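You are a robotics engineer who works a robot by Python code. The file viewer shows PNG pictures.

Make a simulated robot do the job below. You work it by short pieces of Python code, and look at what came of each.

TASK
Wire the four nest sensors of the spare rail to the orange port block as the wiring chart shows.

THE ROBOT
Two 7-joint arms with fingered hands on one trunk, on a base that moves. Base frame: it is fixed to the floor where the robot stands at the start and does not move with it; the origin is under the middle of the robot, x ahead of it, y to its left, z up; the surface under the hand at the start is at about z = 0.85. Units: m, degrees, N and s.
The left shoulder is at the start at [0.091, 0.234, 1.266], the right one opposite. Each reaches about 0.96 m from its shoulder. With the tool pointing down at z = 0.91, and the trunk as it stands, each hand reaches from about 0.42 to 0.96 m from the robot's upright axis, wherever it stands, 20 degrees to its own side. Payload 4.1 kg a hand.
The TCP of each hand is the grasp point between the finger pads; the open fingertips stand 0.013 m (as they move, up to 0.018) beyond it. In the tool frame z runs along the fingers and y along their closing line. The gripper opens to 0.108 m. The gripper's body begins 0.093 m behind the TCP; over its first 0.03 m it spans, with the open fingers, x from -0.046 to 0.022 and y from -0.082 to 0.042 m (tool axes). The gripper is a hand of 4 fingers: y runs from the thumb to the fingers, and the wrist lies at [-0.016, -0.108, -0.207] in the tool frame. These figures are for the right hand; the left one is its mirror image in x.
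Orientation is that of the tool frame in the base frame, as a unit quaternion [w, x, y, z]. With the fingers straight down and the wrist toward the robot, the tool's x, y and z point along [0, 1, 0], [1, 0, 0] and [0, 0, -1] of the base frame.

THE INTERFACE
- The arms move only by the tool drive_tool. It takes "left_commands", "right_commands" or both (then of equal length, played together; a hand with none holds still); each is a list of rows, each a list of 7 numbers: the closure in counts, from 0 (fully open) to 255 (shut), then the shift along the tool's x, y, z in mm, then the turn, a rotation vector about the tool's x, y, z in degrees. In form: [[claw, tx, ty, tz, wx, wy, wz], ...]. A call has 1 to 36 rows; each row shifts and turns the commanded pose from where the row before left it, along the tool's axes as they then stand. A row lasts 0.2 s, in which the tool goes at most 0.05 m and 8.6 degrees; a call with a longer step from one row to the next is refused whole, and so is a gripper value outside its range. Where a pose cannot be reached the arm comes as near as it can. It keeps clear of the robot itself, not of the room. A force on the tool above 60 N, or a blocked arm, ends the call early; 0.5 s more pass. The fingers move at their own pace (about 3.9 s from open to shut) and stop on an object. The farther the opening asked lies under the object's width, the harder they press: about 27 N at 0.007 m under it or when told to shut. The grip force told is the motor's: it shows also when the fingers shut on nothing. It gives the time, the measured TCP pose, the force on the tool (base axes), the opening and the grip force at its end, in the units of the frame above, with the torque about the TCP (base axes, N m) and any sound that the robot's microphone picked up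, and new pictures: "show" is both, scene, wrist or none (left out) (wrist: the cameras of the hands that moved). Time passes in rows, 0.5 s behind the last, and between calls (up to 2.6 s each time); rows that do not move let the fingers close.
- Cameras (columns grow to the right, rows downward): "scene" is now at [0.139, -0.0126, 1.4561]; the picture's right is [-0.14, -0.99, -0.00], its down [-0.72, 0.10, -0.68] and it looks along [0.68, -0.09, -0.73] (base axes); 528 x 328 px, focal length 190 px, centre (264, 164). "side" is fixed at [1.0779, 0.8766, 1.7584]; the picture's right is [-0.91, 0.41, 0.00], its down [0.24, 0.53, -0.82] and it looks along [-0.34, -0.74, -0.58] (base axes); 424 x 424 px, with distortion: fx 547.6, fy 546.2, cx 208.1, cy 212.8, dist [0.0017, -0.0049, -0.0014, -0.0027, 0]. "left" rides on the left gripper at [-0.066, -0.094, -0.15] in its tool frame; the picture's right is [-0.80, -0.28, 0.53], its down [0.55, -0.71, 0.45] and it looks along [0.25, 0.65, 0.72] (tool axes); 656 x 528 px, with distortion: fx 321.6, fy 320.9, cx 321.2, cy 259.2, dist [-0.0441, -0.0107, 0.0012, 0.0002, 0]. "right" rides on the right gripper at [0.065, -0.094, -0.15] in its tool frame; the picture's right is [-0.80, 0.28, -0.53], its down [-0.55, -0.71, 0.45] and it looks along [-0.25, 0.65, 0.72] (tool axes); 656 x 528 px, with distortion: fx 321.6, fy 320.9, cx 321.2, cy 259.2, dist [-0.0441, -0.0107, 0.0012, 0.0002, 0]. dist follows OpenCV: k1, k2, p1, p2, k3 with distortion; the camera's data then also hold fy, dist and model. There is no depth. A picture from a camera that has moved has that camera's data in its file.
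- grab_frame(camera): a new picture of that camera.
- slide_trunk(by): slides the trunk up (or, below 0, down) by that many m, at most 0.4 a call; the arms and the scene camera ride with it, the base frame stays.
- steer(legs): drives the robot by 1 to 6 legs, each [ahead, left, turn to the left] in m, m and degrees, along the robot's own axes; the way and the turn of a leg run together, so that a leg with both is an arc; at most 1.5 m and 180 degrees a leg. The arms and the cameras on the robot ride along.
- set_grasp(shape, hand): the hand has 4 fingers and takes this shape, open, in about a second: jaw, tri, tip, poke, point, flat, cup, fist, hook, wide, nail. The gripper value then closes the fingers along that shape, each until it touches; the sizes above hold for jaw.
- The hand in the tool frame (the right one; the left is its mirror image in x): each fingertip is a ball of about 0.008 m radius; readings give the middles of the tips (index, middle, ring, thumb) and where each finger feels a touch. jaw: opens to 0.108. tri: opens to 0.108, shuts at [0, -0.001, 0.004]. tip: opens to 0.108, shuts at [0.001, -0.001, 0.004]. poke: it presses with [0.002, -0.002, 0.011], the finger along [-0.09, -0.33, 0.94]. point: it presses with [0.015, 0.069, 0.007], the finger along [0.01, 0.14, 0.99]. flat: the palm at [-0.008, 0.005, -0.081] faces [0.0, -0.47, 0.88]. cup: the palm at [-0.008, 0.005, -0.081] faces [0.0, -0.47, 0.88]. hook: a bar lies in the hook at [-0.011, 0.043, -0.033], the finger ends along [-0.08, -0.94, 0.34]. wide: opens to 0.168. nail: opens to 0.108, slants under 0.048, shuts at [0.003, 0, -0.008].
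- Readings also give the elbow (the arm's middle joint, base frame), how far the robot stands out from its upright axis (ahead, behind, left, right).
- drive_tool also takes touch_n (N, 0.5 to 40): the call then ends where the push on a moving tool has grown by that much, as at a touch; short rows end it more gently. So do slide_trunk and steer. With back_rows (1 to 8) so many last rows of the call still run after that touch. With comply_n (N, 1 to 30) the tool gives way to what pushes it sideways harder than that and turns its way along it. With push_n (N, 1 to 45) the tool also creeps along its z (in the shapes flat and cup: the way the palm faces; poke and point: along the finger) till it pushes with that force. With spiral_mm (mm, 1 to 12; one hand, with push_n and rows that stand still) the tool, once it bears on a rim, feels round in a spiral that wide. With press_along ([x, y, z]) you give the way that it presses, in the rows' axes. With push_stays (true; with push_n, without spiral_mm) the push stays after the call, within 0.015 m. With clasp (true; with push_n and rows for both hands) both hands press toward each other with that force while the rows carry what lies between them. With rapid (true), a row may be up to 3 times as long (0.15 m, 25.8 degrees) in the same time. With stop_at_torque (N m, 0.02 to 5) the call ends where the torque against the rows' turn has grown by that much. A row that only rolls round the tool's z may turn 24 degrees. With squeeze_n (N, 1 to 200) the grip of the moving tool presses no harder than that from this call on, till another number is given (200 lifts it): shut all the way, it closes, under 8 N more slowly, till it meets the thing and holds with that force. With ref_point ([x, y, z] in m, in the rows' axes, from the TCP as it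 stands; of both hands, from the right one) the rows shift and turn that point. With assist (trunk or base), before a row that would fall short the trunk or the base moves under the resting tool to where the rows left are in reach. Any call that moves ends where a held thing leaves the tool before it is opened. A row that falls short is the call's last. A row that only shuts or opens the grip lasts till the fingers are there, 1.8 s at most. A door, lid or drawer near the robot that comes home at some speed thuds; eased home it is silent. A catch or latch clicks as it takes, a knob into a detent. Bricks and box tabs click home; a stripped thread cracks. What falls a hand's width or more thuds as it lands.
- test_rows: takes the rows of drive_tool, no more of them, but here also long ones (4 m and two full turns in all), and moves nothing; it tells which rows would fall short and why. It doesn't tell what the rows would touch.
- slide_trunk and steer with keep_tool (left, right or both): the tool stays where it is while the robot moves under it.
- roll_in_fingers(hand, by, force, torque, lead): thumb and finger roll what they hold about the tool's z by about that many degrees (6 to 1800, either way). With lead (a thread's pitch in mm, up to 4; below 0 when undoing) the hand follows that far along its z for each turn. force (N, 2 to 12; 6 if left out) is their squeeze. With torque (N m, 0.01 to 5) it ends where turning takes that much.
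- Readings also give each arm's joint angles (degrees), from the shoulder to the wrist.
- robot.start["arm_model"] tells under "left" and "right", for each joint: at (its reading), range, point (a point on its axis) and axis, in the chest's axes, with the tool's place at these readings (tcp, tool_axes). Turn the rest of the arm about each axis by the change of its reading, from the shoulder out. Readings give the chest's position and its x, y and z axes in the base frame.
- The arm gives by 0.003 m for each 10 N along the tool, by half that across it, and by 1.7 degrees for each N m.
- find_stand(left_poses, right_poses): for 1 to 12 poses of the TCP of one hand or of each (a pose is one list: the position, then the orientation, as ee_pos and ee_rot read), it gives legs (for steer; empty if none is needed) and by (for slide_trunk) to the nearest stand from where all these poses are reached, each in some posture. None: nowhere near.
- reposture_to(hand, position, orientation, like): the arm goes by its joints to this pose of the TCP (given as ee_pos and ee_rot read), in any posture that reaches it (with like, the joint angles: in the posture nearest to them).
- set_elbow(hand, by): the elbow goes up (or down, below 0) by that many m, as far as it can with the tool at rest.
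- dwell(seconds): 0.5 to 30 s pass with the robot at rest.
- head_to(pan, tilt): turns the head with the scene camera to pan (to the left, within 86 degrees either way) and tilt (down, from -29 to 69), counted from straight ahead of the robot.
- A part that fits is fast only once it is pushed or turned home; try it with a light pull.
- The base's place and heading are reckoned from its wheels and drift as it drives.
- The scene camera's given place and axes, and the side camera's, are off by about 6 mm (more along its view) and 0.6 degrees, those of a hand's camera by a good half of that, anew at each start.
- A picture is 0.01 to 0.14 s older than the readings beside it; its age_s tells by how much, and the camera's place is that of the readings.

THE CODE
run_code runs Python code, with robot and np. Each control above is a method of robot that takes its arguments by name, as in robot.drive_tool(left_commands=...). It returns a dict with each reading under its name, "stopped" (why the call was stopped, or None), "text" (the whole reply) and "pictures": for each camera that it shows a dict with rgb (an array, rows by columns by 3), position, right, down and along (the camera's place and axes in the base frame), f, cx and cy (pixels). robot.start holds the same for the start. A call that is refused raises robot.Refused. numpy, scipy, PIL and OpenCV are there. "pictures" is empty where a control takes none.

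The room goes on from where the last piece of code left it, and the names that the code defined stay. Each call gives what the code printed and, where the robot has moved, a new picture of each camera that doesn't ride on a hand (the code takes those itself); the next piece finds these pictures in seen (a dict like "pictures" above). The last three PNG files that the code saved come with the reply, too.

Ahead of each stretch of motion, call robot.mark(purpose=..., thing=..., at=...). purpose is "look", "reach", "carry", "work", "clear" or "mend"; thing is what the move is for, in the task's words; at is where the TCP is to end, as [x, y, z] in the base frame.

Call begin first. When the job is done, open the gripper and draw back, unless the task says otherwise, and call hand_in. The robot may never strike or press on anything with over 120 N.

Request:
begin()

```text
The code runs in /workdir/runs/start0.
t: 0.0
left_ee_pos: [0.6429, 0.2029, 1.2344]
left_ee_rot: [-0.001, 0.707, 0.707, 0.0]
left_force: [0.3, 0.8, 0.4]
left_wrist_torque: [-0.01, -0.02, -0.02]
left_width: 0.1076
left_grip_force: 0.1
left_shape: jaw
left_fingertips: [[-0.0094, 0.0609, 0.0042], [0.0102, 0.0604, 0.0041], [0.0283, 0.0619, 0.0002], [0.0069, -0.0614, 0.0017]]
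left_joint angles: [77.5, 62.6, -47.0, 119.4, 68.6, -95.4, 68.4]
left_elbow: [0.3733, 0.4926, 1.3035]
right_ee_pos: [0.578, -0.3709, 1.277]
right_ee_rot: [-0.001, 0.707, 0.707, -0.001]
right_force: [0.0, -0.1, 0.4]
right_wrist_torque: [-0.01, 0.02, -0.01]
right_width: 0.108
right_grip_force: 0.0
right_shape: jaw
right_fingertips: [[0.0093, 0.0615, 0.0045], [-0.0104, 0.0628, 0.0049], [-0.0285, 0.0623, 0.0], [-0.0071, -0.061, 0.0022]]
right_joint angles: [64.1, 82.9, -24.1, 98.8, -98.1, 92.3, -150.5]
right_elbow: [0.2559, -0.5756, 1.3176]
trunk travel left (down, up): [-0.757, 0.183]
robot x, y, heading: [-0.0009, -0.0024, -0.2]
stands out: [0.725, 0.289, 0.566, 0.654]
chest position: [0.004, -0.0012, 1.2494]
chest axes: [[1.0, 0.0, -0.004], [0.0, 1.0, 0.0007], [0.004, -0.0007, 1.0]]
head pan, tilt: [-8.0, 46.6]
at 0 s; pictures: scene, side
```

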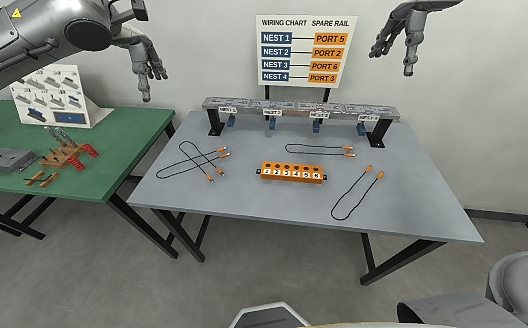

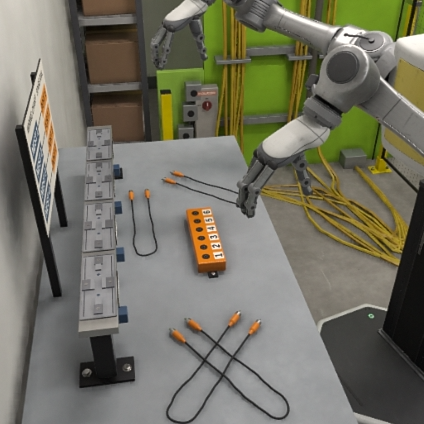

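```python
import numpy as np, cv2, json
from PIL import Image
print(robot.start.keys())
print(robot.start['arm_model'])
P=robot.start['pictures']
for k,v in P.items():
    print(k,{a:(b if a!='rgb' else b.shape) for a,b in v.items()})
def up(rgb,name,box=None,s=3):
    if box is not None:
        rgb=rgb[box[1]:box[3],box[0]:box[2]]
    Image.fromarray(cv2.resize(np.ascontiguousarray(rgb),None,fx=s,fy=s,interpolation=cv2.INTER_CUBIC)).save(name)
up(P['scene']['rgb'],'a.png',(130,0,430,240),4)
l=robot.grab_frame(camera='left'); r=robot.grab_frame(camera='right')
print(l.keys(), l['text'])
up(l['pictures']['left']['rgb'],'l.png',s=2)
up(r['pictures']['right']['rgb'],'r.png',s=2)
```

```text
dict_keys(['stopped', 'text', 't', 'left_ee_pos', 'left_ee_rot', 'left_force', 'left_wrist_torque', 'left_width', 'left_grip_force', 'left_shape', 'left_fingertips', 'left_joint angles', 'left_elbow', 'right_ee_pos', 'right_ee_rot', 'right_force', 'right_wrist_torque', 'right_width', 'right_grip_force', 'right_shape', 'right_fingertips', 'right_joint angles', 'right_elbow', 'trunk travel left (down, up)', 'robot x, y, heading', 'stands out', 'chest position', 'chest axes', 'head pan, tilt', 'pictures', 'arm_model'])
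{'left': {'at': [77.51, 62.55, -47.01, 119.36, 68.6, -95.4, 68.41], 'range': [[-66.0, 170.0], [-23.0, 147.0], [-147.0, 147.0], [2.0, 144.0], [-164.0, 164.0], [-115.0, 115.0], [-172.0, 172.0]], 'point': [[0.065, 0.1665, 0.0005], [0.0862, 0.2351, 0.0168], [0.1649, 0.3183, 0.0245], [0.3694, 0.4919, 0.0545], [0.423, 0.404, 0.0937], [0.5237, 0.2203, 0.1974], [0.5571, 0.2202, 0.1537]], 'axis': [[0.0012, -0.9555, -0.2949], [0.2126, -0.2879, 0.9338], [-0.6857, -0.7248, -0.0673], [0.3192, -0.2162, -0.9227], [-0.234, 0.9255, -0.2978], [-0.7386, -0.3684, -0.5646], [-0.6074, 0.0004, 0.7944]], 'slides': [False, False, False, False, False, False, False], 'tcp': [0.6334, 0.2039, -0.0088], 'tool_axes': [[-0.0002, 1.0, -0.0006], [1.0, 0.0002, 0.007], [0.007, -0.0006, -1.0]]}, 'right': {'at': [64.08, 82.9, -24.13, 98.77, -98.13, 92.29, -150.51], 'range': [[-66.0, 170.0], [-23.0, 147.0], [-147.0, 147.0], [2.0, 144.0], [-164.0, 164.0], [-115.0, 115.0], [-172.0, 172.0]], 'point': [[0.065, -0.1648, 0.0007], [0.0845, -0.2348, 0.0125], [0.127, -0.3409, 0.024], [0.2491, -0.5773, 0.069], [0.3346, -0.5524, 0.134], [0.4588, -0.3852, 0.2401], [0.4922, -0.3852, 0.1964]], 'axis': [[-0.0012, -0.9551, 0.2962], [-0.4337, -0.2664, -0.8608], [0.3695, -0.9239, 0.0997], [-0.5727, -0.142, 0.8074], [0.6669, 0.4921, 0.5596], [-0.391, 0.8703, -0.2994], [0.6072, -0.0006, -0.7946]], 'slides': [False, False, False, False, False, False, False], 'tcp': [0.5684, -0.3691, 0.0339], 'tool_axes': [[0.0002, 1.0, -0.0006], [1.0, -0.0002, 0.0067], [0.0067, -0.0006, -1.0]]}}
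scene {'position': array([ 0.139 , -0.0126,  1.4561]), 'right': array([-1.383e-01, -9.904e-01, -1.000e-04]), 'down': array([-0.7229,  0.101 , -0.6835]), 'along': array([ 0.677 , -0.0944, -0.7299]), 'f': 190.5, 'cx': 264.0, 'cy': 164.0, 'age_s': 0.109, 'rgb': (328, 528, 3)}
right {'position': array([ 0.4853, -0.3049,  1.4279]), 'right': array([ 0.283 , -0.7989,  0.5307]), 'down': array([-0.7071, -0.5476, -0.4472]), 'along': array([ 0.648 , -0.2487, -0.7199]), 'f': 321.6, 'cx': 321.2, 'cy': 259.2, 'fy': 320.9, 'dist': array([-0.0441, -0.0107,  0.0012,  0.0002,  0.    ]), 'model': 'radial', 'age_s': 0.128, 'rgb': (528, 656, 3)}
left {'position': array([0.551 , 0.1367, 1.3865]), 'right': array([-0.2839, -0.7978, -0.5318]), 'down': array([-0.7061,  0.5492, -0.4469]), 'along': array([ 0.6486,  0.2486, -0.7194]), 'f': 321.6, 'cx': 321.2, 'cy': 259.2, 'fy': 320.9, 'dist': array([-0.0441, -0.0107,  0.0012,  0.0002,  0.    ]), 'model': 'radial', 'age_s': 0.117, 'rgb': (528, 656, 3)}
side {'position': array([1.0779, 0.8766, 1.7584]), 'right': array([-0.9115,  0.4114,  0.    ]), 'down': array([ 0.2374,  0.5258, -0.8168]), 'along': array([-0.336 , -0.7445, -0.5769]), 'f': 547.6, 'cx': 208.1, 'cy': 212.8, 'fy': 546.2, 'dist': array([ 0.0017, -0.0049, -0.0014, -0.0027,  0.    ]), 'model': 'radial', 'age_s': 0.134, 'rgb': (424, 424, 3)}
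dict_keys(['stopped', 'text', 'taken', 'pictures']) taken
at 0 s; pictures: a.png, l.png, r.png
```

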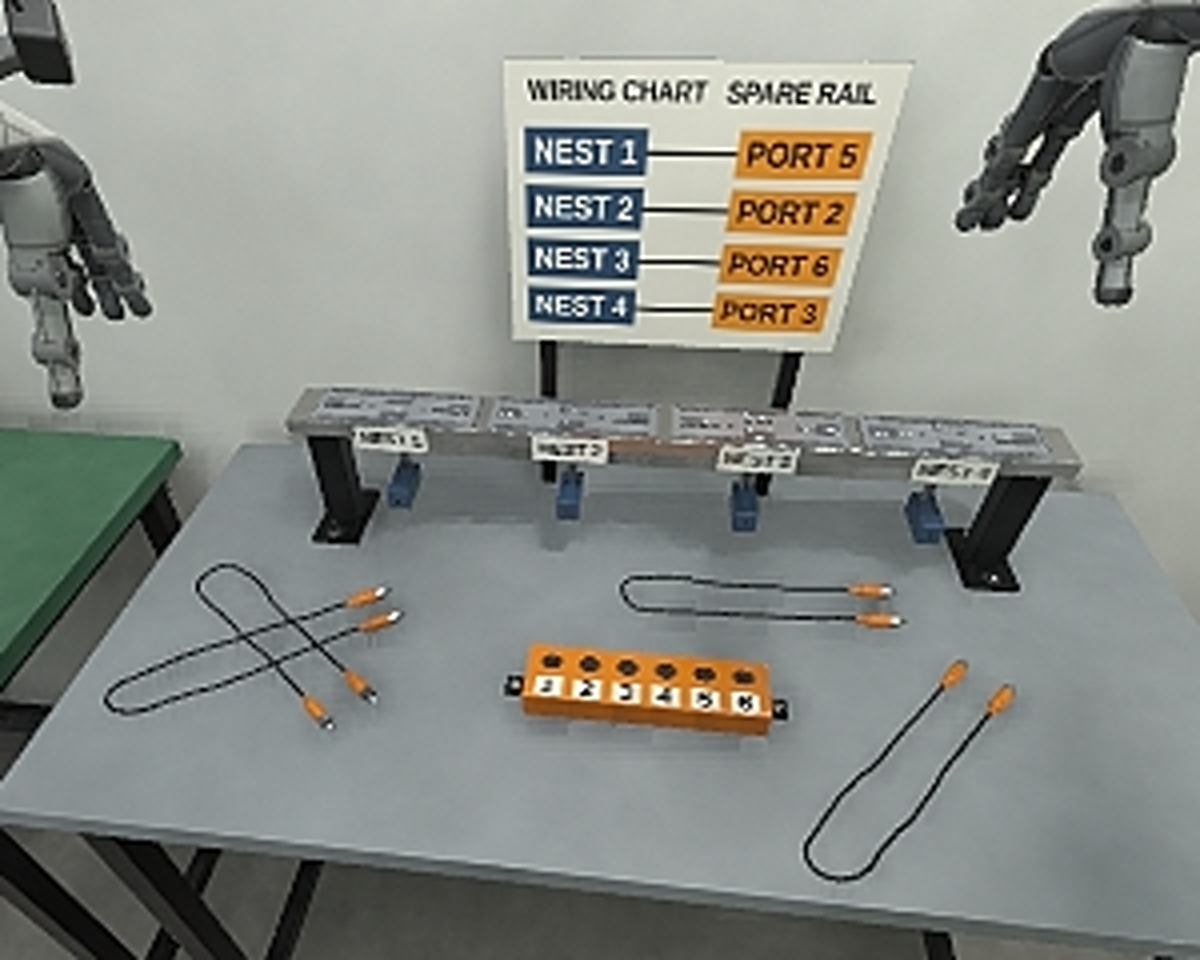

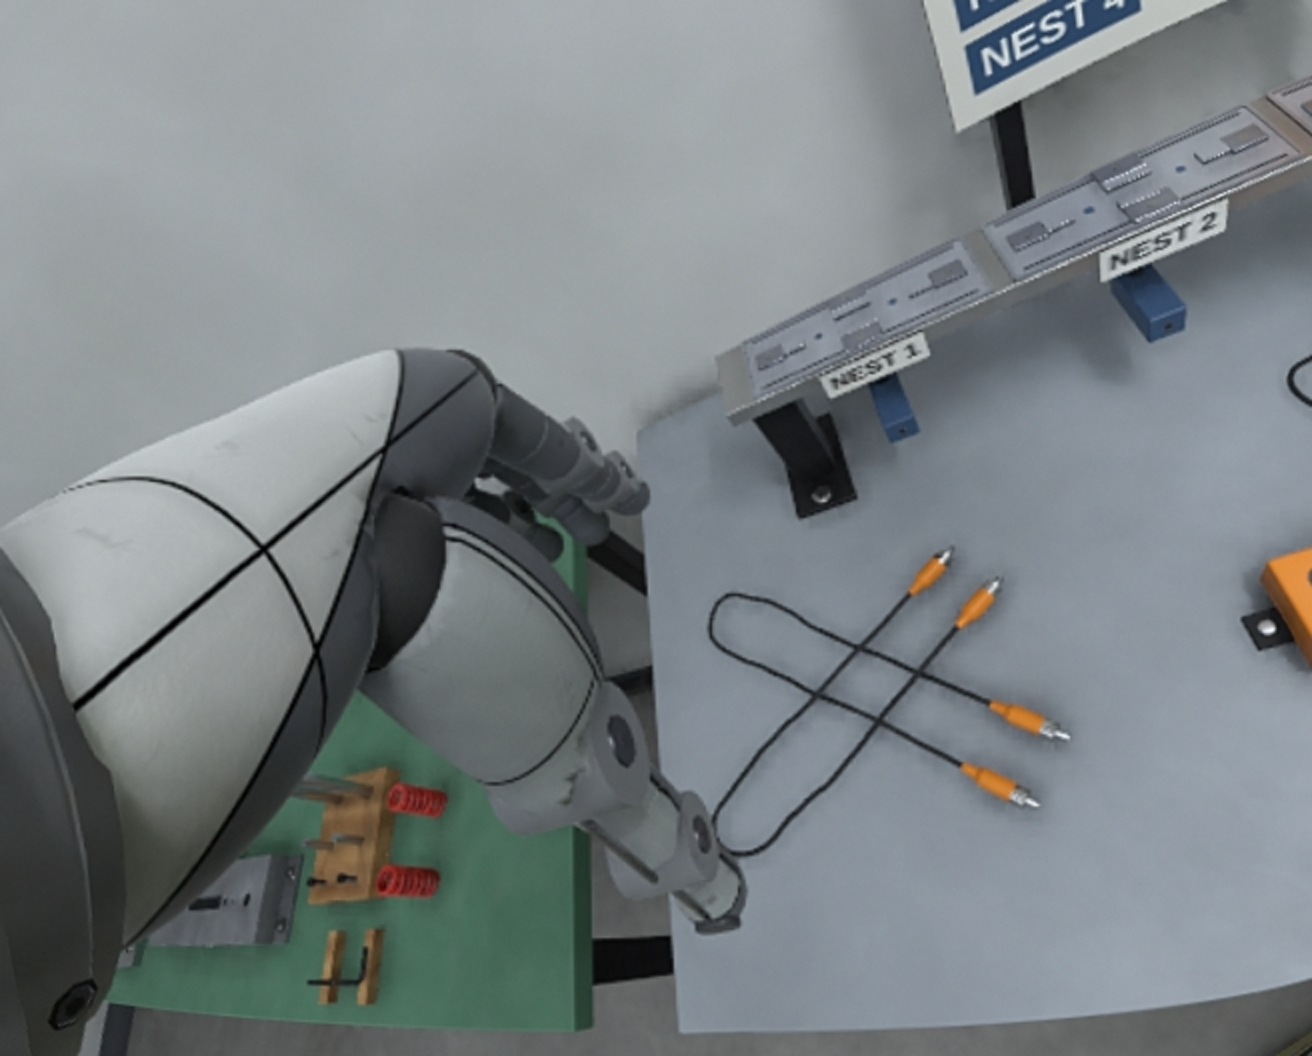

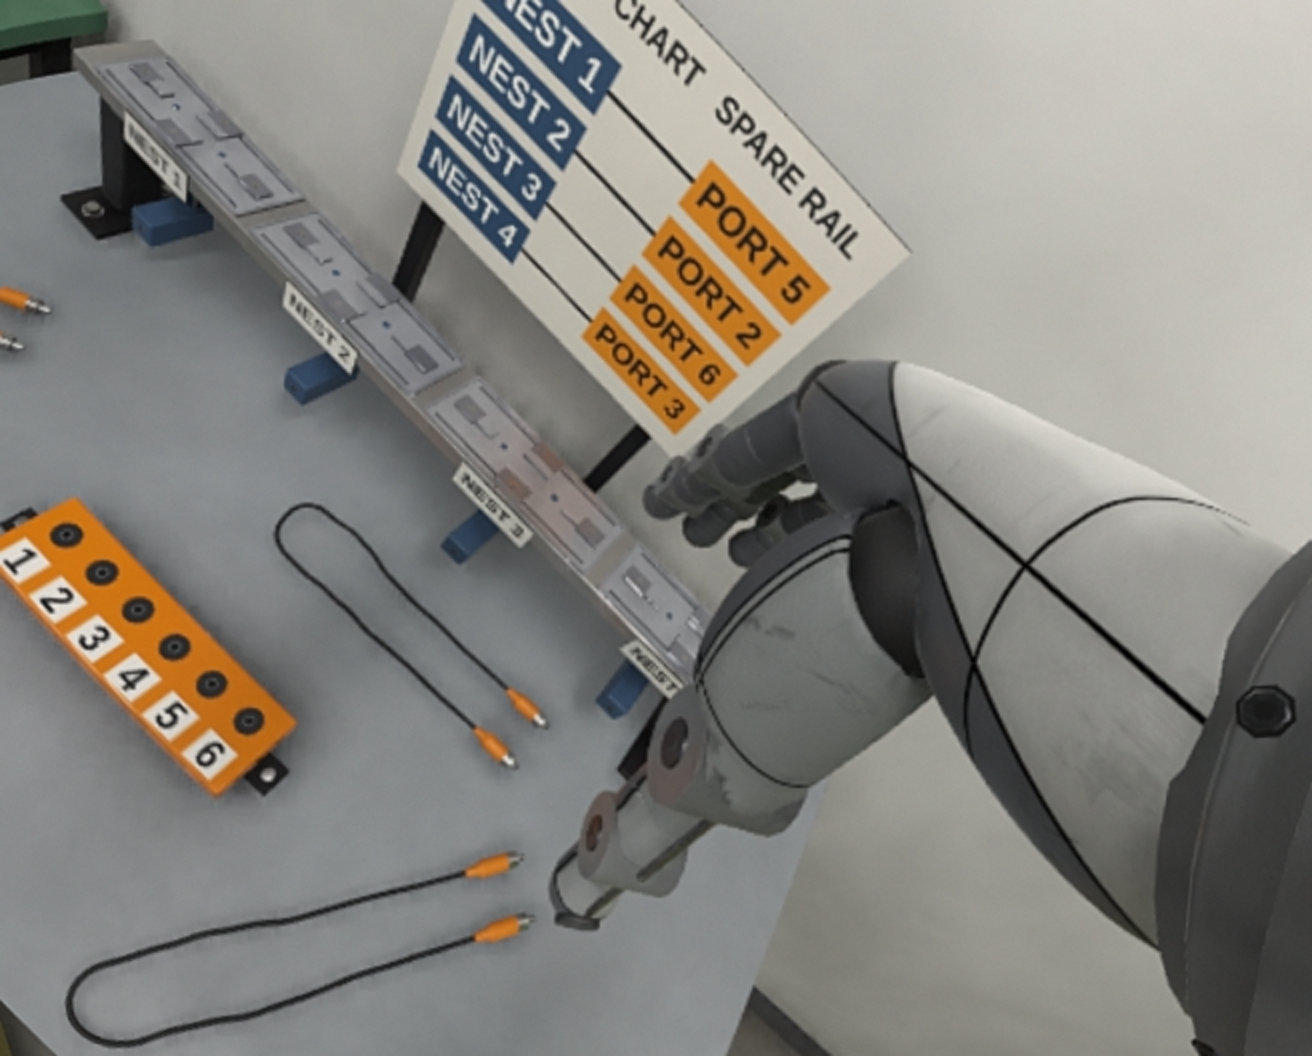

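```python
from scipy.spatial.transform import Rotation as Rot
from scipy.optimize import least_squares
def K(c): return np.array([[c['f'],0,c['cx']],[0,c.get('fy',c['f']),c['cy']],[0,0,1.]])
def D(c): return np.array(c.get('dist',np.zeros(5)),float)
def Rc(c):
    M=np.stack([c['right'],c['down'],c['along']],1); u,s,vt=np.linalg.svd(M); return u@vt
def ray(c,uv):
    p=cv2.undistortPointsIter(np.array([[uv]],float),K(c),D(c),None,None,(cv2.TERM_CRITERIA_COUNT|cv2.TERM_CRITERIA_EPS,50,1e-9))[0,0]
    d=Rc(c)@np.array([p[0],p[1],1]); return np.array(c['position']),d/np.linalg.norm(d)
def proj(c,X):
    X=np.atleast_2d(X); Y=(X-c['position'])@Rc(c)
    return cv2.projectPoints(Y,np.zeros(3),np.zeros(3),K(c),D(c))[0][:,0]
def onz(c,uv,z):
    o,d=ray(c,uv); return o+d*(z-o[2])/d[2]
def tri(obs):
    A=np.zeros((3,3));b=np.zeros(3)
    for c,uv in obs:
        o,d=ray(c,uv); M=np.eye(3)-np.outer(d,d);A+=M;b+=M@o
    X=np.linalg.solve(A,b)
    return X,[np.round(proj(c,X)[0]-uv,1) for c,uv in obs]
def zoom(c,box,s,name=None,grid=10,pts=None):
    rgb=c['rgb'] if isinstance(c,dict) else c
    x0,y0,x1,y1=[int(b) for b in box]
    x0=max(x0,0);y0=max(y0,0);x1=min(x1,rgb.shape[1]);y1=min(y1,rgb.shape[0])
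    im=cv2.resize(np.ascontiguousarray(rgb[y0:y1,x0:x1]),None,fx=s,fy=s,interpolation=cv2.INTER_CUBIC)
    if grid:
        for x in range((x0//grid+1)*grid,x1,grid):
            u=int((x-x0+.5)*s); cv2.line(im,(u,0),(u,8),(255,255,0),1); cv2.putText(im,str(x),(u-12,20),0,.38,(255,255,0),1)
            for y in range((y0//grid+1)*grid,y1,grid):
                v=int((y-y0+.5)*s); cv2.circle(im,(u,v),1,(255,255,0),-1)
        for y in range((y0//grid+1)*grid,y1,grid):
            v=int((y-y0+.5)*s); cv2.line(im,(0,v),(8,v),(255,255,0),1); cv2.putText(im,str(y),(10,v+4),0,.38,(255,255,0),1)
    if pts is not None:
        for p in pts:
            cv2.drawMarker(im,(int((p[0]-x0+.5)*s),int((p[1]-y0+.5)*s)),(255,0,0),cv2.MARKER_CROSS,9,1)
    if name: Image.fromarray(im).save(name)
    return im
def avg(cam,n=6):
    fs=[robot.grab_frame(camera=cam)['pictures'][cam] for i in range(n)]
    c=dict(fs[-1]); c['rgb']=np.mean([f['rgb'].astype(float) for f in fs],0).round().astype(np.uint8); return c
np.set_printoptions(precision=4,suppress=True,linewidth=160)
L0=avg('left');R0=avg('right');S0=avg('scene');D0=avg('side')
zoom(L0,(400,260,550,420),7,'a.png')
zoom(R0,(0,240,290,490),4,'b.png',grid=20)
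zoom(D0,(60,140,310,424),4,'c.png',grid=20)
```

```text
at 0 s; pictures: a.png, b.png, c.png
```

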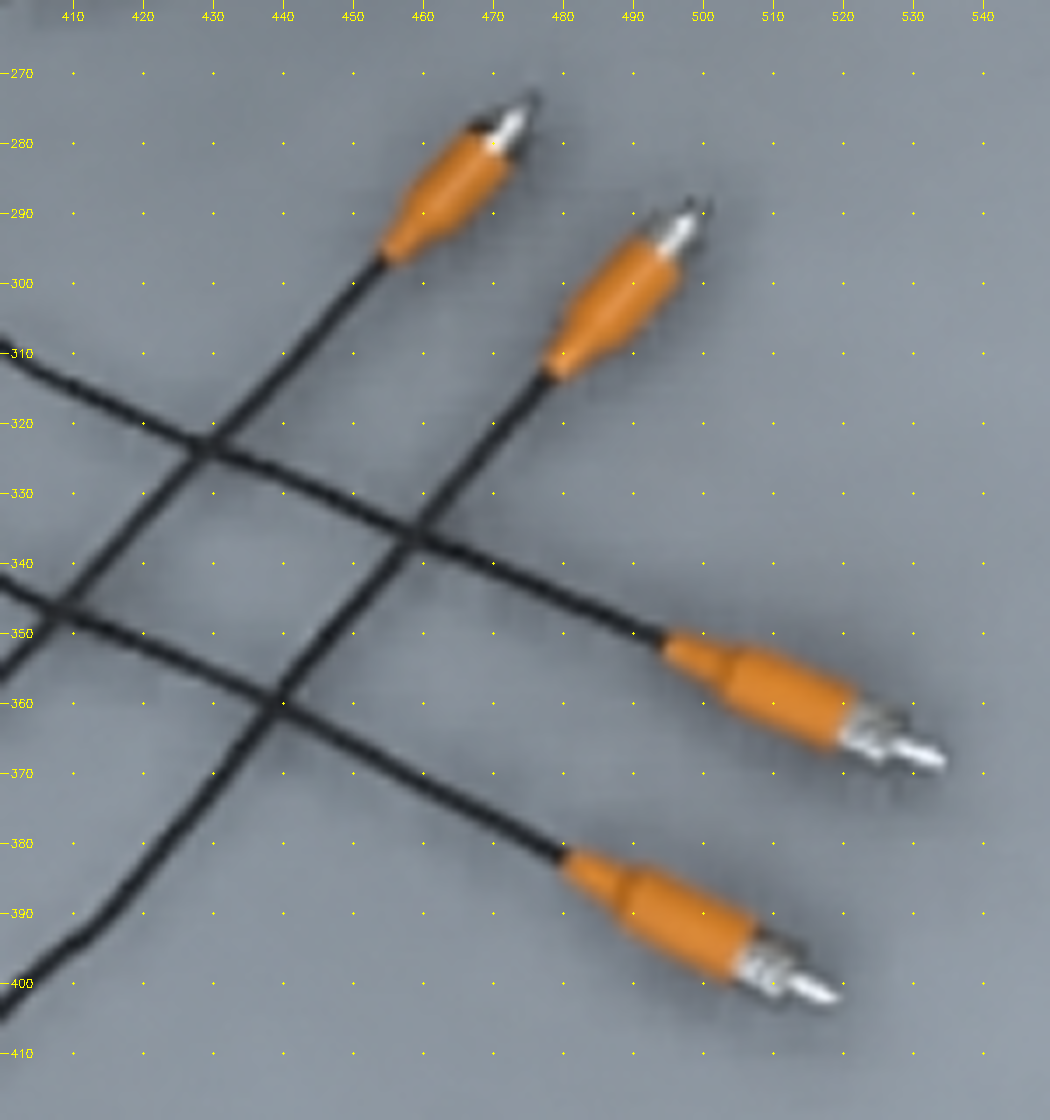

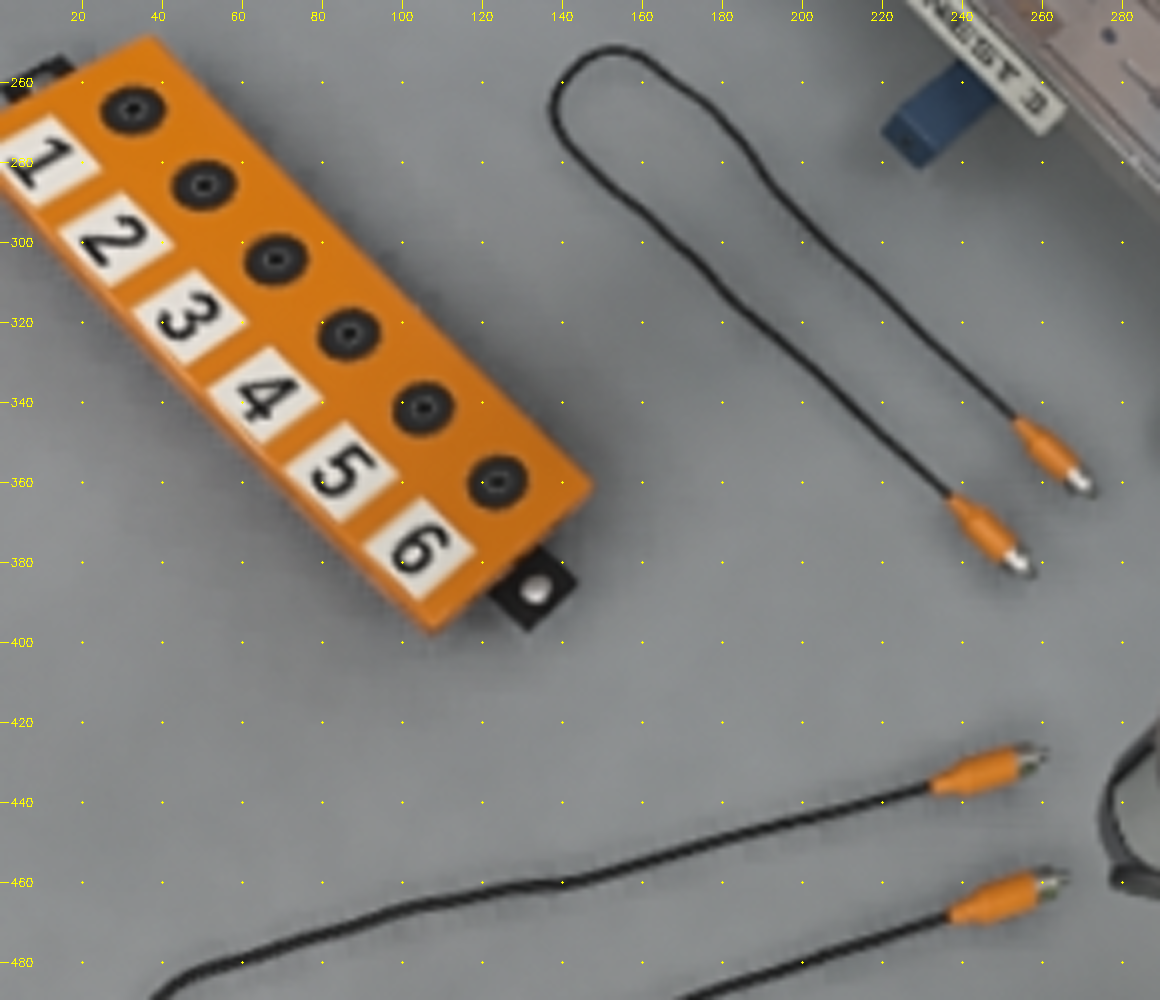

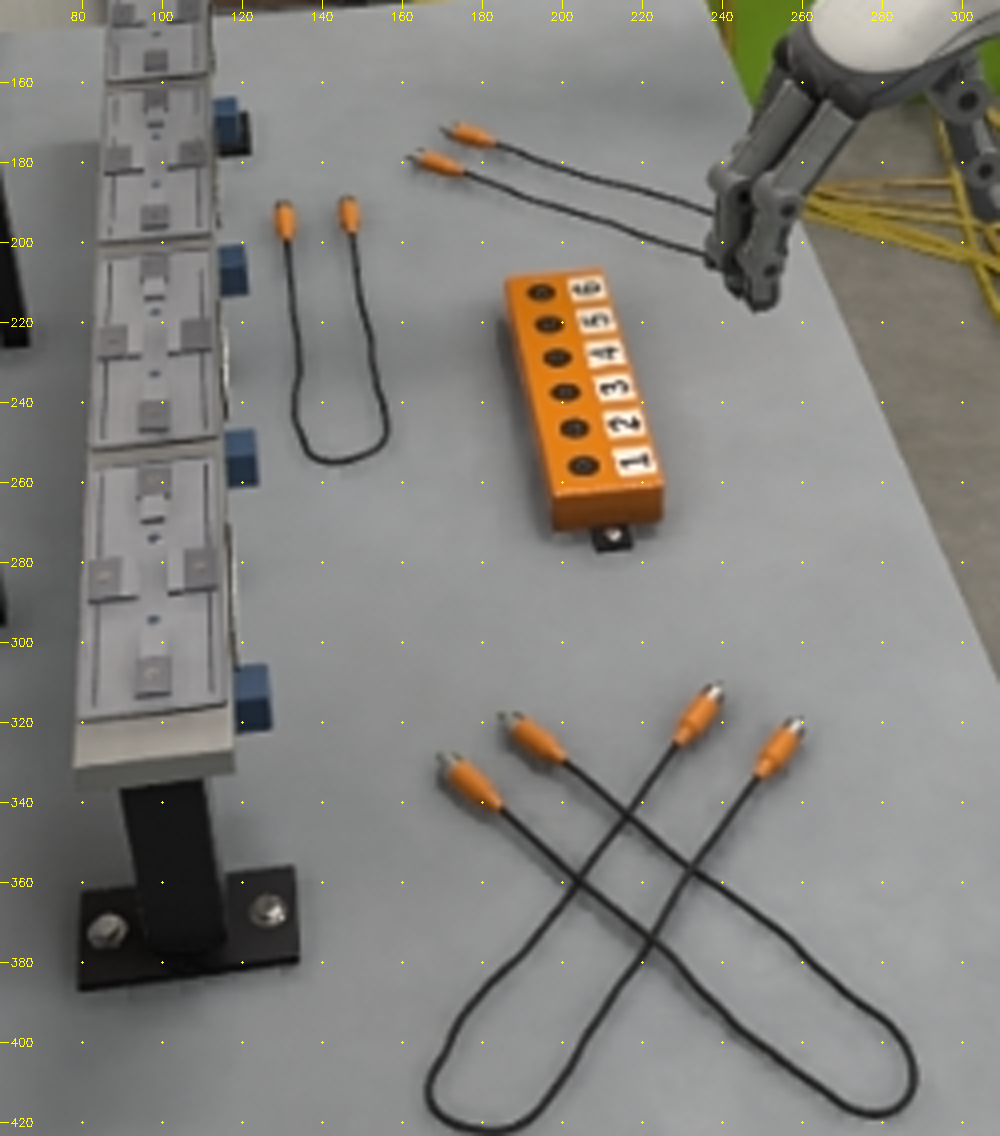

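```python
zoom(L0,(380,110,656,340),4,'a.png',grid=20)
zoom(R0,(0,70,340,390),4,'b.png',grid=20)
zoom(S0,(145,90,410,230),5,'c.png',grid=10)
def blobs(c,minA=8):
    hsv=cv2.cvtColor(c['rgb'],cv2.COLOR_RGB2HSV)
    m=((hsv[...,0]>7)&(hsv[...,0]<22)&(hsv[...,1]>110)&(hsv[...,2]>90)).astype(np.uint8)
    n,lab,st,ce=cv2.connectedComponentsWithStats(m)
    return [(np.round(ce[i],1),st[i,4]) for i in range(1,n) if st[i,4]>=minA]
for n,c in zip('LRSD',(L0,R0,S0,D0)): print(n,blobs(c))
```

```text
L [(array([646.5, 295.9]), np.int32(798)), (array([463.3, 287.6]), np.int32(162)), (array([486.8, 303.5]), np.int32(185)), (array([509. , 357.7]), np.int32(223)), (array([494.7, 389.9]), np.int32(227)), (array([176.4, 421. ]), np.int32(1230)), (array([165.8, 475.4]), np.int32(40)), (array([185.4, 470. ]), np.int32(20)), (array([183.2, 493. ]), np.int32(20)), (array([162.3, 496.6]), np.int32(16))]
R [(array([376.5, 122.3]), np.int32(2025)), (array([356.7,  97.7]), np.int32(27)), (array([354.8, 146.1]), np.int32(1691)), (array([377.6, 119.6]), np.int32(29)), (array([336.1, 167.3]), np.int32(1397)), (array([  6.3, 148.6]), np.int32(112)), (array([319.7, 185.7]), np.int32(1173)), (array([ 74.3, 320.5]), np.int32(6287)), (array([261.2, 351.8]), np.int32(126)), (array([245.1, 371.6]), np.int32(139)), (array([243.9, 433. ]), np.int32(179)), (array([248.7, 464.7]), np.int32(195))]
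S [(array([330.2,  38.5]), np.int32(333)), (array([327.8,  52.8]), np.int32(289)), (array([324.2,  65.8]), np.int32(245)), (array([321.7,  77.8]), np.int32(221)), (array([ 61.5, 156.1]), np.int32(367)), (array([346.6, 147.1]), np.int32(17)), (array([220.6, 149.1]), np.int32(17)), (array([348.1, 154.6]), np.int32(23)), (array([223.8, 155.4]), np.int32(19)), (array([291.3, 172. ]), np.int32(804)), (array([367.9, 168.3]), np.int32(21)), (array([218.6, 170.4]), np.int32(16)), (array([ 53.1, 176.2]), np.int32(19)), (array([379.5, 174.7]), np.int32(24)), (array([ 36.6, 176.8]), np.int32(11)), (array([207.9, 176.7]), np.int32(15))]
D [(array([89.9,  3.7]), np.int32(15)), (array([122.,   2.]), np.int32(25)), (array([106.6,   3.4]), np.int32(9)), (array([96.5,  7.8]), np.int32(8)), (array([297. ,  47.9]), np.int32(16)), (array([ 43. , 100.3]), np.int32(112)), (array([ 48.4, 128.6]), np.int32(209)), (array([ 53.7, 155.8]), np.int32(81)), (array([330.7, 168.1]), np.int32(15)), (array([177.6, 173.9]), np.int32(37)), (array([169.8, 180.9]), np.int32(37)), (array([269.5, 187.4]), np.int32(30)), (array([319.7, 190.6]), np.int32(71)), (array([130.8, 195.1]), np.int32(38)), (array([146.9, 193.7]), np.int32(35)), (array([284.6, 190.7]), np.int32(17)), (array([365. , 208.3]), np.int32(54)), (array([332.6, 205. ]), np.int32(10)), (array([203.1, 240.3]), np.int32(1251)), (array([328.2, 211.9]), np.int32(24)), (array([393.7, 231.9]), np.int32(10)), (array([353.1, 238.3]), np.int32(25)), (array([391.1, 261.8]), np.int32(17)), (array([233.5, 319.5]), np.int32(83)), (array([193.9, 324.7]), np.int32(72)), (array([253.7, 327.8]), np.int32(80)), (array([178.3, 336.1]), np.int32(84))]
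at 0 s; pictures: a.png, b.png, c.png
```

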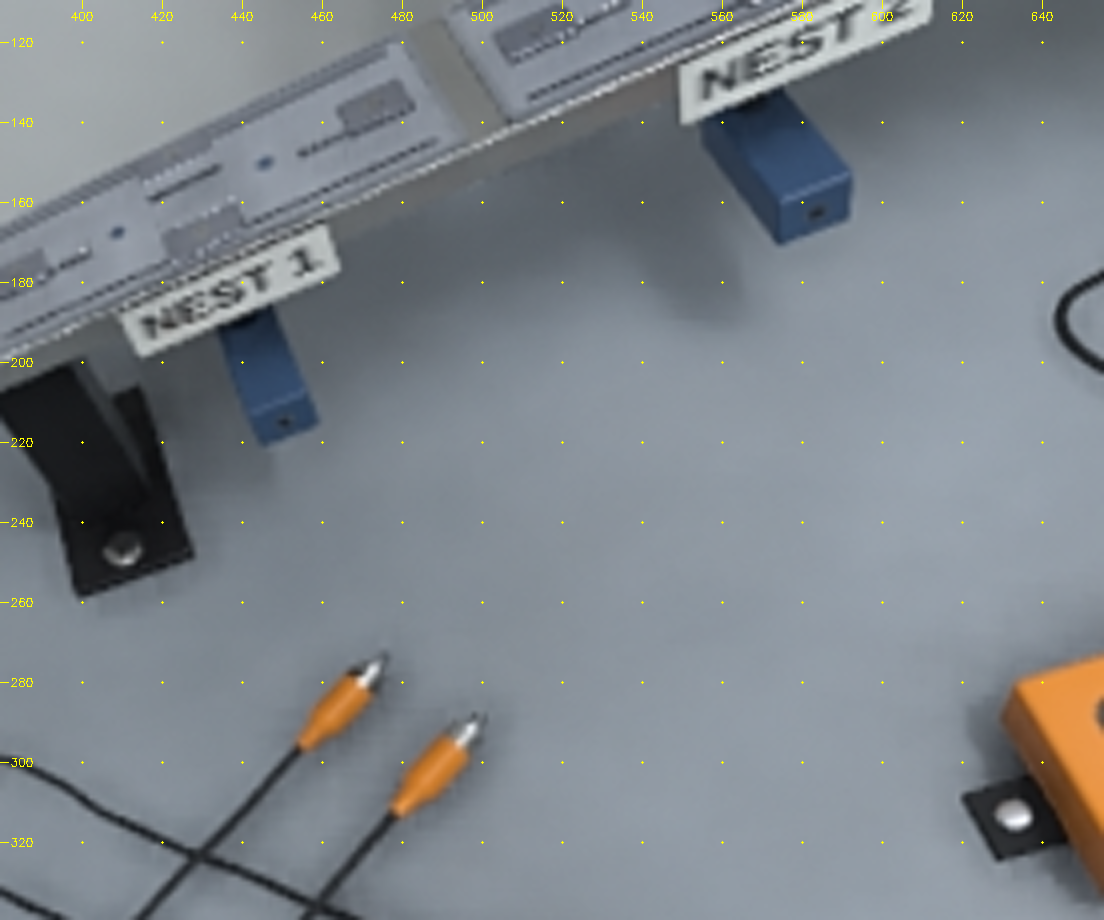

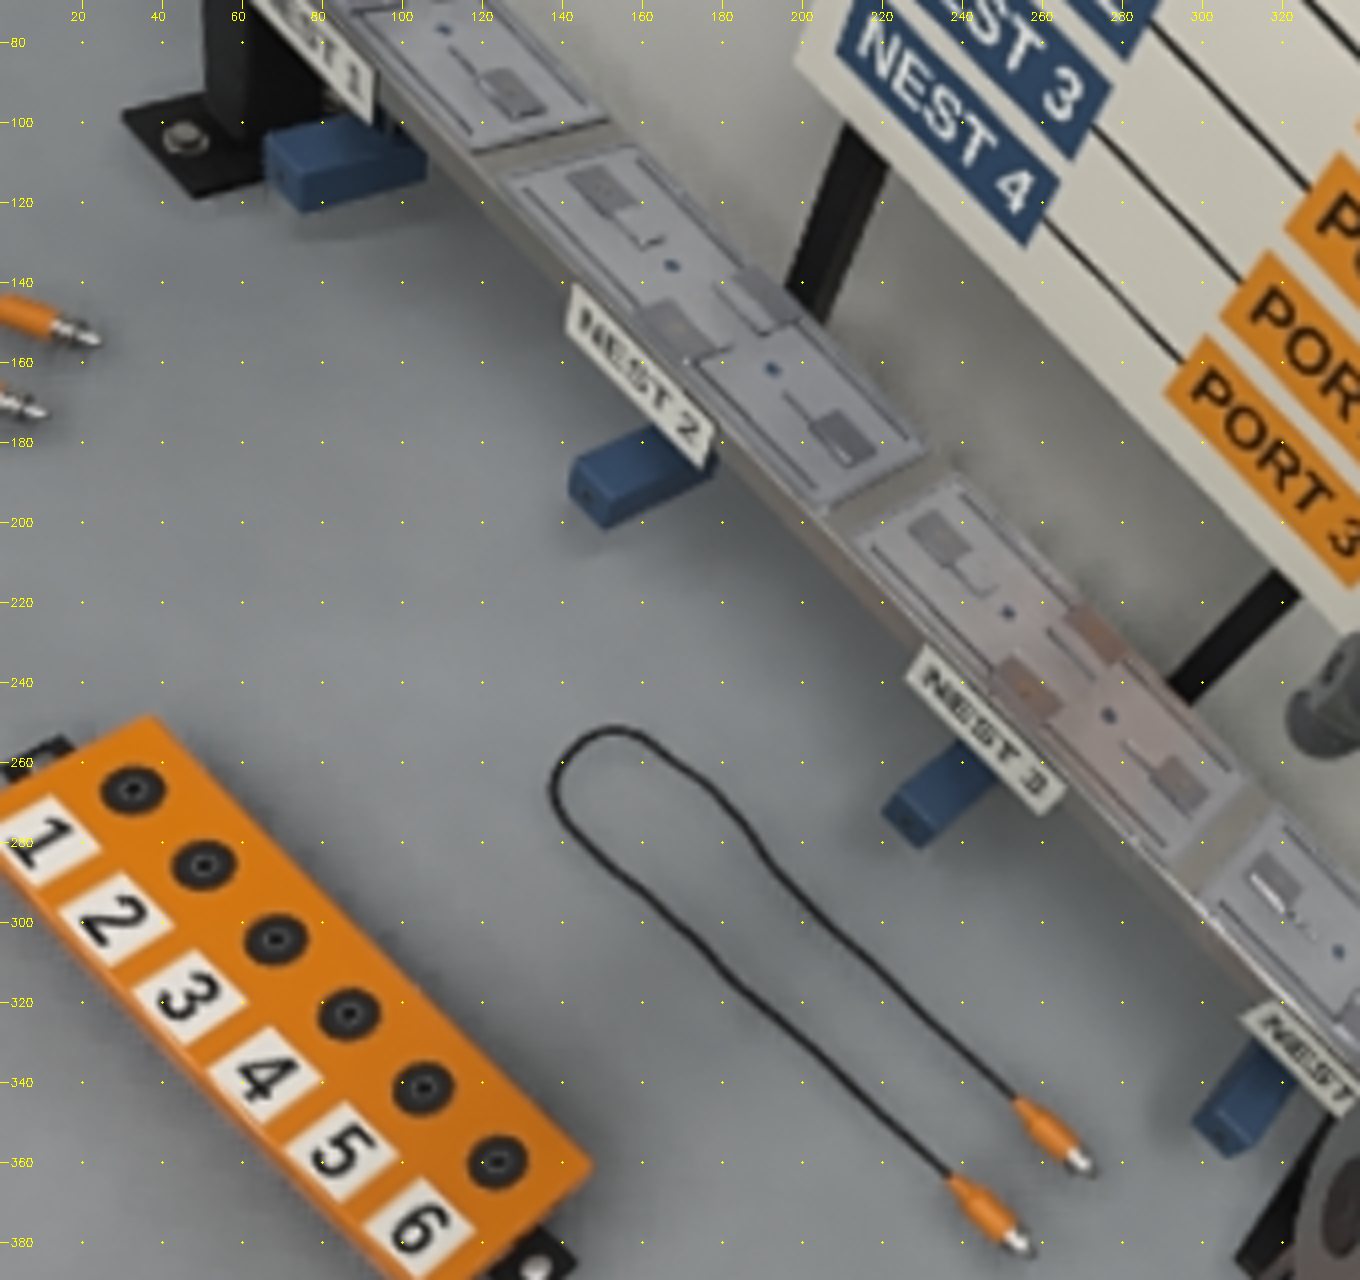

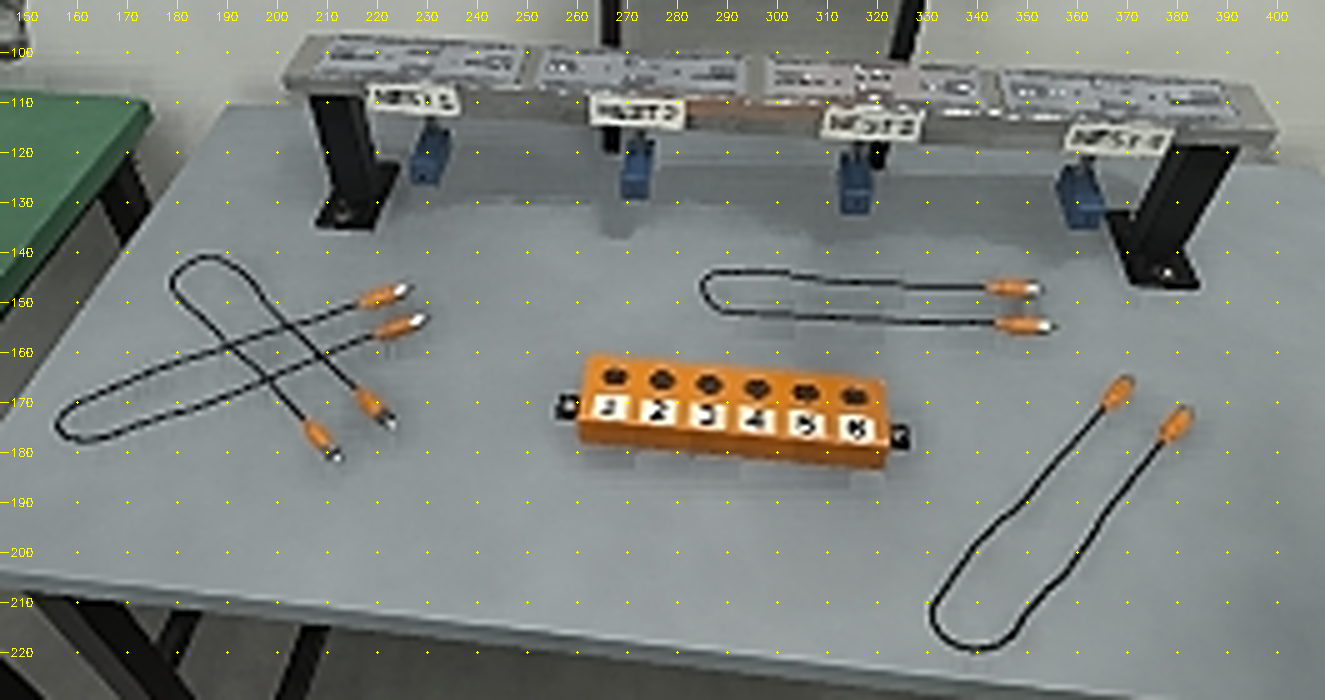

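```python
for c,n in ((L0,'left'),(R0,'right'),(S0,'scene'),(D0,'side')): c['cam']=n
OBS={
'A1':[(L0,(463.3,287.6)),(S0,(220.6,149.1)),(D0,(178.3,336.1))],
'A2':[(L0,(486.8,303.5)),(S0,(223.8,155.4)),(D0,(193.9,324.7))],
'B1':[(L0,(509,357.7)),(S0,(218.6,170.4)),(D0,(233.5,319.5))],
'B2':[(L0,(494.7,389.9)),(S0,(207.9,176.7)),(D0,(253.7,327.8))],
'C1':[(R0,(261.2,351.8)),(S0,(346.6,147.1)),(D0,(130.8,195.1))],
'C2':[(R0,(245.1,371.6)),(S0,(348.1,154.6)),(D0,(146.9,193.7))],
'E1':[(R0,(243.9,433)),(S0,(367.9,168.3)),(D0,(169.8,180.9))],
'E2':[(R0,(248.7,464.7)),(S0,(379.5,174.7)),(D0,(177.6,173.9))],
'N1':[(L0,(450.4,215)),(R0,(69.5,114)),(S0,(229.6,124.3))],
'N2':[(L0,(583.6,162.6)),(R0,(146.3,193.3)),(S0,(271.7,126.8))],
'N3':[(R0,(224.6,275)),(S0,(315.6,130))],
'N4':[(R0,(302.7,353)),(S0,(361.5,132.8))],
'boltRL':[(L0,(410.3,246.5)),(R0,(46,103.5)),(D0,(126.5,367)),(S0,(213.2,132.3))],
'boltBL':[(L0,(633,313)),(D0,(212.8,273)),(S0,(258,170.8))],
'boltBR':[(R0,(133.5,386.5)),(S0,(324.5,177))],
'd1a':[(L0,(408.8,167.5)),(D0,(97.8,294.3))],
'd1b':[(L0,(445.7,150)),(R0,(110.3,76.8)),(D0,(97.9,274))],
'd2a':[(R0,(167.5,135.8)),(D0,(98.2,232.8)),(L0,(544.2,105.2))],
'd2b':[(R0,(192.5,161.7)),(D0,(98.3,217.5)),(L0,(590.2,84.3))],
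'd3a':[(R0,(251.3,222.5)),(D0,(98.3,185.5))],
'd3b':[(R0,(276.5,248.2)),(D0,(98.4,173.5))],
}
pr=[(32.8,266.6),(50.6,285.5),(68.6,304.2),(86.8,322.8),(105.2,341.3),(123.9,359.9)]
pd=[(205.3,255.8),(203.1,246.5),(200.9,237.5),(198.8,228.9),(196.6,220.5),(194.7,212.5)]
ps=[(267.6,164.9),(277,165.6),(286.4,166.3),(296,167.2),(305.7,168),(315.4,168.8)]
for i in range(6): OBS['P%d'%(i+1)]=[(R0,pr[i]),(D0,pd[i]),(S0,ps[i])]
CAMS=['left','right','scene','side']
CAL={k:np.zeros(6) for k in CAMS}
def corr(c,cal=None):
    e=(CAL if cal is None else cal)[c['cam']]
    R=Rc(c); c2=dict(c); c2['position']=np.array(c['position'])+R@e[:3]
    R=R@Rot.from_rotvec(e[3:]).as_matrix(); c2['right'],c2['down'],c2['along']=R.T; return c2
def fproj(c,R,p,X):
    Y=(X-p)@R; x,y=Y[0]/Y[2],Y[1]/Y[2]; k=D(c); r2=x*x+y*y; g=1+k[0]*r2+k[1]*r2*r2
    return np.array([c['f']*(x*g+2*k[2]*x*y+k[3]*(r2+2*x*x))+c['cx'], c.get('fy',c['f'])*(y*g+k[2]*(r2+2*y*y)+2*k[3]*x*y)+c['cy']])
def BA(extra=None,verbose=True):
    names=list(OBS); X0=np.array([tri([(corr(o[0]),o[1]) for o in OBS[n]])[0] for n in names])
    for n in names:
        for o in OBS[n]:
            if 'R' not in o[0]: o[0]['R']=Rc(o[0])
    def res(v):
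        cal={k:v[6*i:6*i+6] for i,k in enumerate(CAMS)}; X=v[24:].reshape(-1,3); r=[]
        dR={k:Rot.from_rotvec(cal[k][3:]).as_matrix() for k in CAMS}
        for n,x in zip(names,X):
            for o in OBS[n]:
                c,uv=o[:2]; s=o[2] if len(o)>2 else .5
                r.append((fproj(c,c['R']@dR[c['cam']],c['position']+c['R']@cal[c['cam']][:3],x)-uv)/s)
        for k in CAMS:
            s=.55 if k in('left','right') else 1
            r.append(cal[k]/(s*np.array([.004,.004,.006,.007,.007,.007])))
        if extra: r.append(extra(dict(zip(names,X)),cal))
        return np.concatenate(r)
    s=least_squares(res,np.concatenate([np.concatenate([CAL[k] for k in CAMS]),X0.ravel()]),loss='soft_l1',f_scale=2,x_scale=.001)
    sd=np.sqrt(np.diag(np.linalg.inv(s.jac.T@s.jac)))
    for i,k in enumerate(CAMS): CAL[k]=s.x[6*i:6*i+6]
    PT=dict(zip(names,s.x[24:].reshape(-1,3)))
    if verbose:
        print('cost',s.cost)
        for i,k in enumerate(CAMS): print(k,CAL[k][:3]*1e3,np.degrees(CAL[k][3:]),sd[6*i:6*i+3]*1e3)
        for i,n in enumerate(names): print(n,PT[n],np.round(sd[24+3*i:27+3*i]*1e3,1),[tuple(np.round(proj(corr(o[0]),PT[n])[0]-o[1],1).tolist()) for o in OBS[n]])
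    return PT
def ex0(X,cal):
    r=[]
    for g in (['A1','A2','B1','B2','C1','C2','E1','E2'],['P%d'%i for i in range(1,7)],['N1','N2','N3','N4'],['d1a','d1b','d2a','d2b','d3a','d3b']):
        z=np.array([X[n][2] for n in g]); r+=list((z-z.mean())/.0007)
    return np.array(r)
PT=BA(ex0)
```

```text
cost 18.034814763357208
left [-1.1577  0.0145  1.6106] [ 0.0286 -0.1452 -0.0464] [1.9053 1.855  2.2745]
right [ 1.5744  0.1843 -1.2741] [ 0.0463  0.0067 -0.183 ] [2.0619 1.9066 2.3571]
scene [-2.3831  4.6227  2.0244] [-0.8166 -0.5969  0.7383] [3.1824 3.9466 2.9649]
side [-0.6958 -0.8479  5.3378] [-0.0479  0.1831  0.2369] [3.3203 3.0468 5.5115]
A1 [0.7984 0.1078 0.8559] [2.8 2.2 3.7] [(-0.0, -0.3), (-0.2, -0.1), (0.3, -0.1)]
A2 [0.755  0.0929 0.8562] [2.7 2.1 3.8] [(0.2, -0.3), (-0.1, -0.2), (0.4, 0.3)]
B1 [0.6696 0.1139 0.8562] [2.4 2.1 3.8] [(0.0, 0.2), (-0.1, -0.1), (-0.2, -0.0)]
B2 [0.6408 0.1552 0.8563] [2.4 2.1 3.8] [(0.0, 0.1), (0.1, 0.2), (-0.3, 0.1)]
C1 [ 0.7206 -0.4624  0.8563] [2.9 3.3 3.8] [(0.1, 0.2), (-0.1, -0.2), (0.0, 0.4)]
C2 [ 0.6742 -0.4501  0.8562] [2.8 3.2 3.8] [(-0.0, -0.0), (0.3, -0.3), (0.1, 0.3)]
E1 [ 0.5847 -0.4925  0.8561] [2.6 3.4 3.8] [(-0.0, -0.1), (-0.1, 0.2), (-0.0, -0.3)]
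E2 [ 0.5462 -0.5207  0.8561] [2.6 3.6 3.8] [(0.1, -0.2), (-0.0, 0.2), (0.3, -0.2)]
N1 [0.8914 0.0576 0.919 ] [3.1 2.2 3.5] [(0.5, 0.0), (0.1, -0.5), (-0.6, 0.2)]
N2 [ 0.8386 -0.1353  0.9193] [2.9 2.2 3.4] [(-0.0, -0.1), (0.0, 0.1), (-0.2, 0.4)]
N3 [ 0.7835 -0.3258  0.9193] [3.  2.6 3.5] [(0.1, -0.1), (-0.0, 0.4)]
N4 [ 0.7314 -0.5165  0.9193] [3.  3.6 3.5] [(0.0, -0.2), (0.2, 0.5)]
boltRL [0.9261 0.1426 0.8584] [3.1 2.3 3.8] [(-0.4, -0.2), (-0.2, 0.4), (0.1, -0.0), (0.4, -0.2)]
boltBL [ 0.6446 -0.0493  0.8541] [2.4 2.2 4.1] [(-0.1, 0.3), (-0.2, -0.2), (0.5, -0.3)]
boltBR [ 0.5753 -0.3037  0.8505] [2.6 2.6 5.4] [(0.1, 0.2), (-0.7, -0.3)]
d1a [0.9488 0.0734 1.0101] [3.  2.1 2.9] [(0.0, 0.1), (-0.1, -0.1)]
d1b [0.9327 0.0156 1.0101] [2.9 2.1 2.9] [(0.1, 0.3), (0.2, -0.2), (-0.0, -0.1)]
d2a [ 0.8951 -0.1197  1.0099] [2.8 2.1 2.9] [(-0.2, 0.1), (-0.0, -0.0), (-0.1, -0.2)]
d2b [ 0.8789 -0.1776  1.0101] [2.8 2.2 2.9] [(-0.0, 0.2), (0.0, -0.2), (-0.2, 0.0)]
d3a [ 0.8419 -0.3121  1.0101] [2.9 2.5 3. ] [(0.1, -0.0), (0.1, 0.1)]
d3b [ 0.826  -0.3699  1.0101] [2.9 2.7 3. ] [(0.0, 0.0), (-0.0, 0.0)]
P1 [ 0.6469 -0.0875  0.8803] [2.4 2.1 3.6] [(-0.0, 0.1), (-0.0, 0.1), (-0.0, -0.1)]
P2 [ 0.6367 -0.1243  0.8802] [2.4 2.1 3.6] [(-0.1, 0.0), (-0.1, -0.0), (0.0, -0.0)]
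P3 [ 0.6267 -0.1609  0.8802] [2.4 2.2 3.6] [(-0.1, -0.0), (-0.1, -0.0), (0.1, 0.1)]
P4 [ 0.6165 -0.1974  0.8802] [2.4 2.2 3.6] [(-0.1, -0.0), (-0.1, -0.1), (0.1, -0.0)]
P5 [ 0.6065 -0.2341  0.8803] [2.4 2.3 3.6] [(0.0, -0.0), (0.0, 0.0), (0.0, -0.0)]
P6 [ 0.5962 -0.2709  0.8803] [2.4 2.4 3.6] [(-0.0, -0.1), (-0.0, 0.0), (0.2, 0.0)]
at 0 s; pictures: none, as the robot has not moved
```

```python
d=PT['d1a']-PT['d3b']; yaw=np.arctan2(-d[0],d[1]); print(np.degrees(yaw)); d=PT['P1']-PT['P6']; print(np.degrees(np.arctan2(-d[0],d[1])),np.linalg.norm(d)/5)
U=np.array([np.cos(yaw),np.sin(yaw),0]);V=np.array([-np.sin(yaw),np.cos(yaw),0]);Z=np.array([0,0,1.])
W=np.stack([U,V,Z],1)
for n in PT: print(n,PT[n]@W)
def top(c,z,ur,vr,res=.001,name=None,grid=.05):
    us=np.arange(ur[1],ur[0],-res); vs=np.arange(vr[1],vr[0],-res)
    uu,vv=np.meshgrid(us,vs,indexing='ij'); X=uu[...,None]*U+vv[...,None]*V+z*Z
    cc=corr(c); Xf=X.reshape(-1,3); p=proj(cc,Xf)
    Y=(Xf-cc['position'])@Rc(cc); bad=(Y[:,2]<.01)|(np.hypot(Y[:,0],Y[:,1])>1.65*Y[:,2]); p[bad]=-10
    p=p.reshape(len(us),len(vs),2).astype(np.float32)
    im=cv2.remap(c['rgb'],p[...,0],p[...,1],cv2.INTER_CUBIC)
    if grid:
      for u in np.arange(np.ceil(ur[0]/grid)*grid,ur[1],grid):
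        y=int(round((ur[1]-u)/res)); cv2.putText(im,'%.3f'%u,(2,y+4),0,.38,(255,255,0),1)
        for v in np.arange(np.ceil(vr[0]/grid)*grid,vr[1],grid):
            x=int(round((vr[1]-v)/res)); cv2.circle(im,(x,y),1,(255,255,0),-1); cv2.putText(im,'%.2f'%v,(x-15,12),0,.38,(255,255,0),1)
    if name: Image.fromarray(im).save(name)
    return im
top(L0,.856,(.45,.9),(.2,.7),.0005,'a.png');top(R0,.856,(.35,.9),(-.45,.1),.0005,'b.png');top(S0,.85,(0,1.25),(-.8,.9),.0015,'c.png',grid=.1);
```

```text
-15.48373695569981
-15.449104617570653 0.03805991713215405
A1 [0.7406 0.317  0.8559]
A2 [0.7028 0.2911 0.8562]
B1 [0.6148 0.2886 0.8562]
B2 [0.5762 0.3206 0.8563]
C1 [ 0.8179 -0.2532  0.8563]
C2 [ 0.7699 -0.2538  0.8562]
E1 [ 0.695  -0.3185  0.8561]
E2 [ 0.6654 -0.356   0.8561]
N1 [0.8436 0.2934 0.919 ]
N2 [0.8443 0.0935 0.9193]
N3 [ 0.842  -0.1048  0.9193]
N4 [ 0.8427 -0.3025  0.9193]
boltRL [0.8544 0.3847 0.8584]
boltBL [0.6343 0.1246 0.8541]
boltBR [ 0.6354 -0.1391  0.8505]
d1a [0.8948 0.324  1.0101]
d1b [0.8947 0.2641 1.0101]
d2a [0.8945 0.1236 1.0099]
d2b [0.8944 0.0635 1.0101]
d3a [ 0.8946 -0.076   1.0101]
d3b [ 0.8948 -0.1359  1.0101]
P1 [0.6468 0.0884 0.8803]
P2 [0.6468 0.0502 0.8802]
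P3 [0.6469 0.0122 0.8802]
P4 [ 0.6469 -0.0257  0.8802]
P5 [ 0.6469 -0.0637  0.8803]
P6 [ 0.6469 -0.1019  0.8803]
at 0 s; pictures: a.png, b.png, c.png
```

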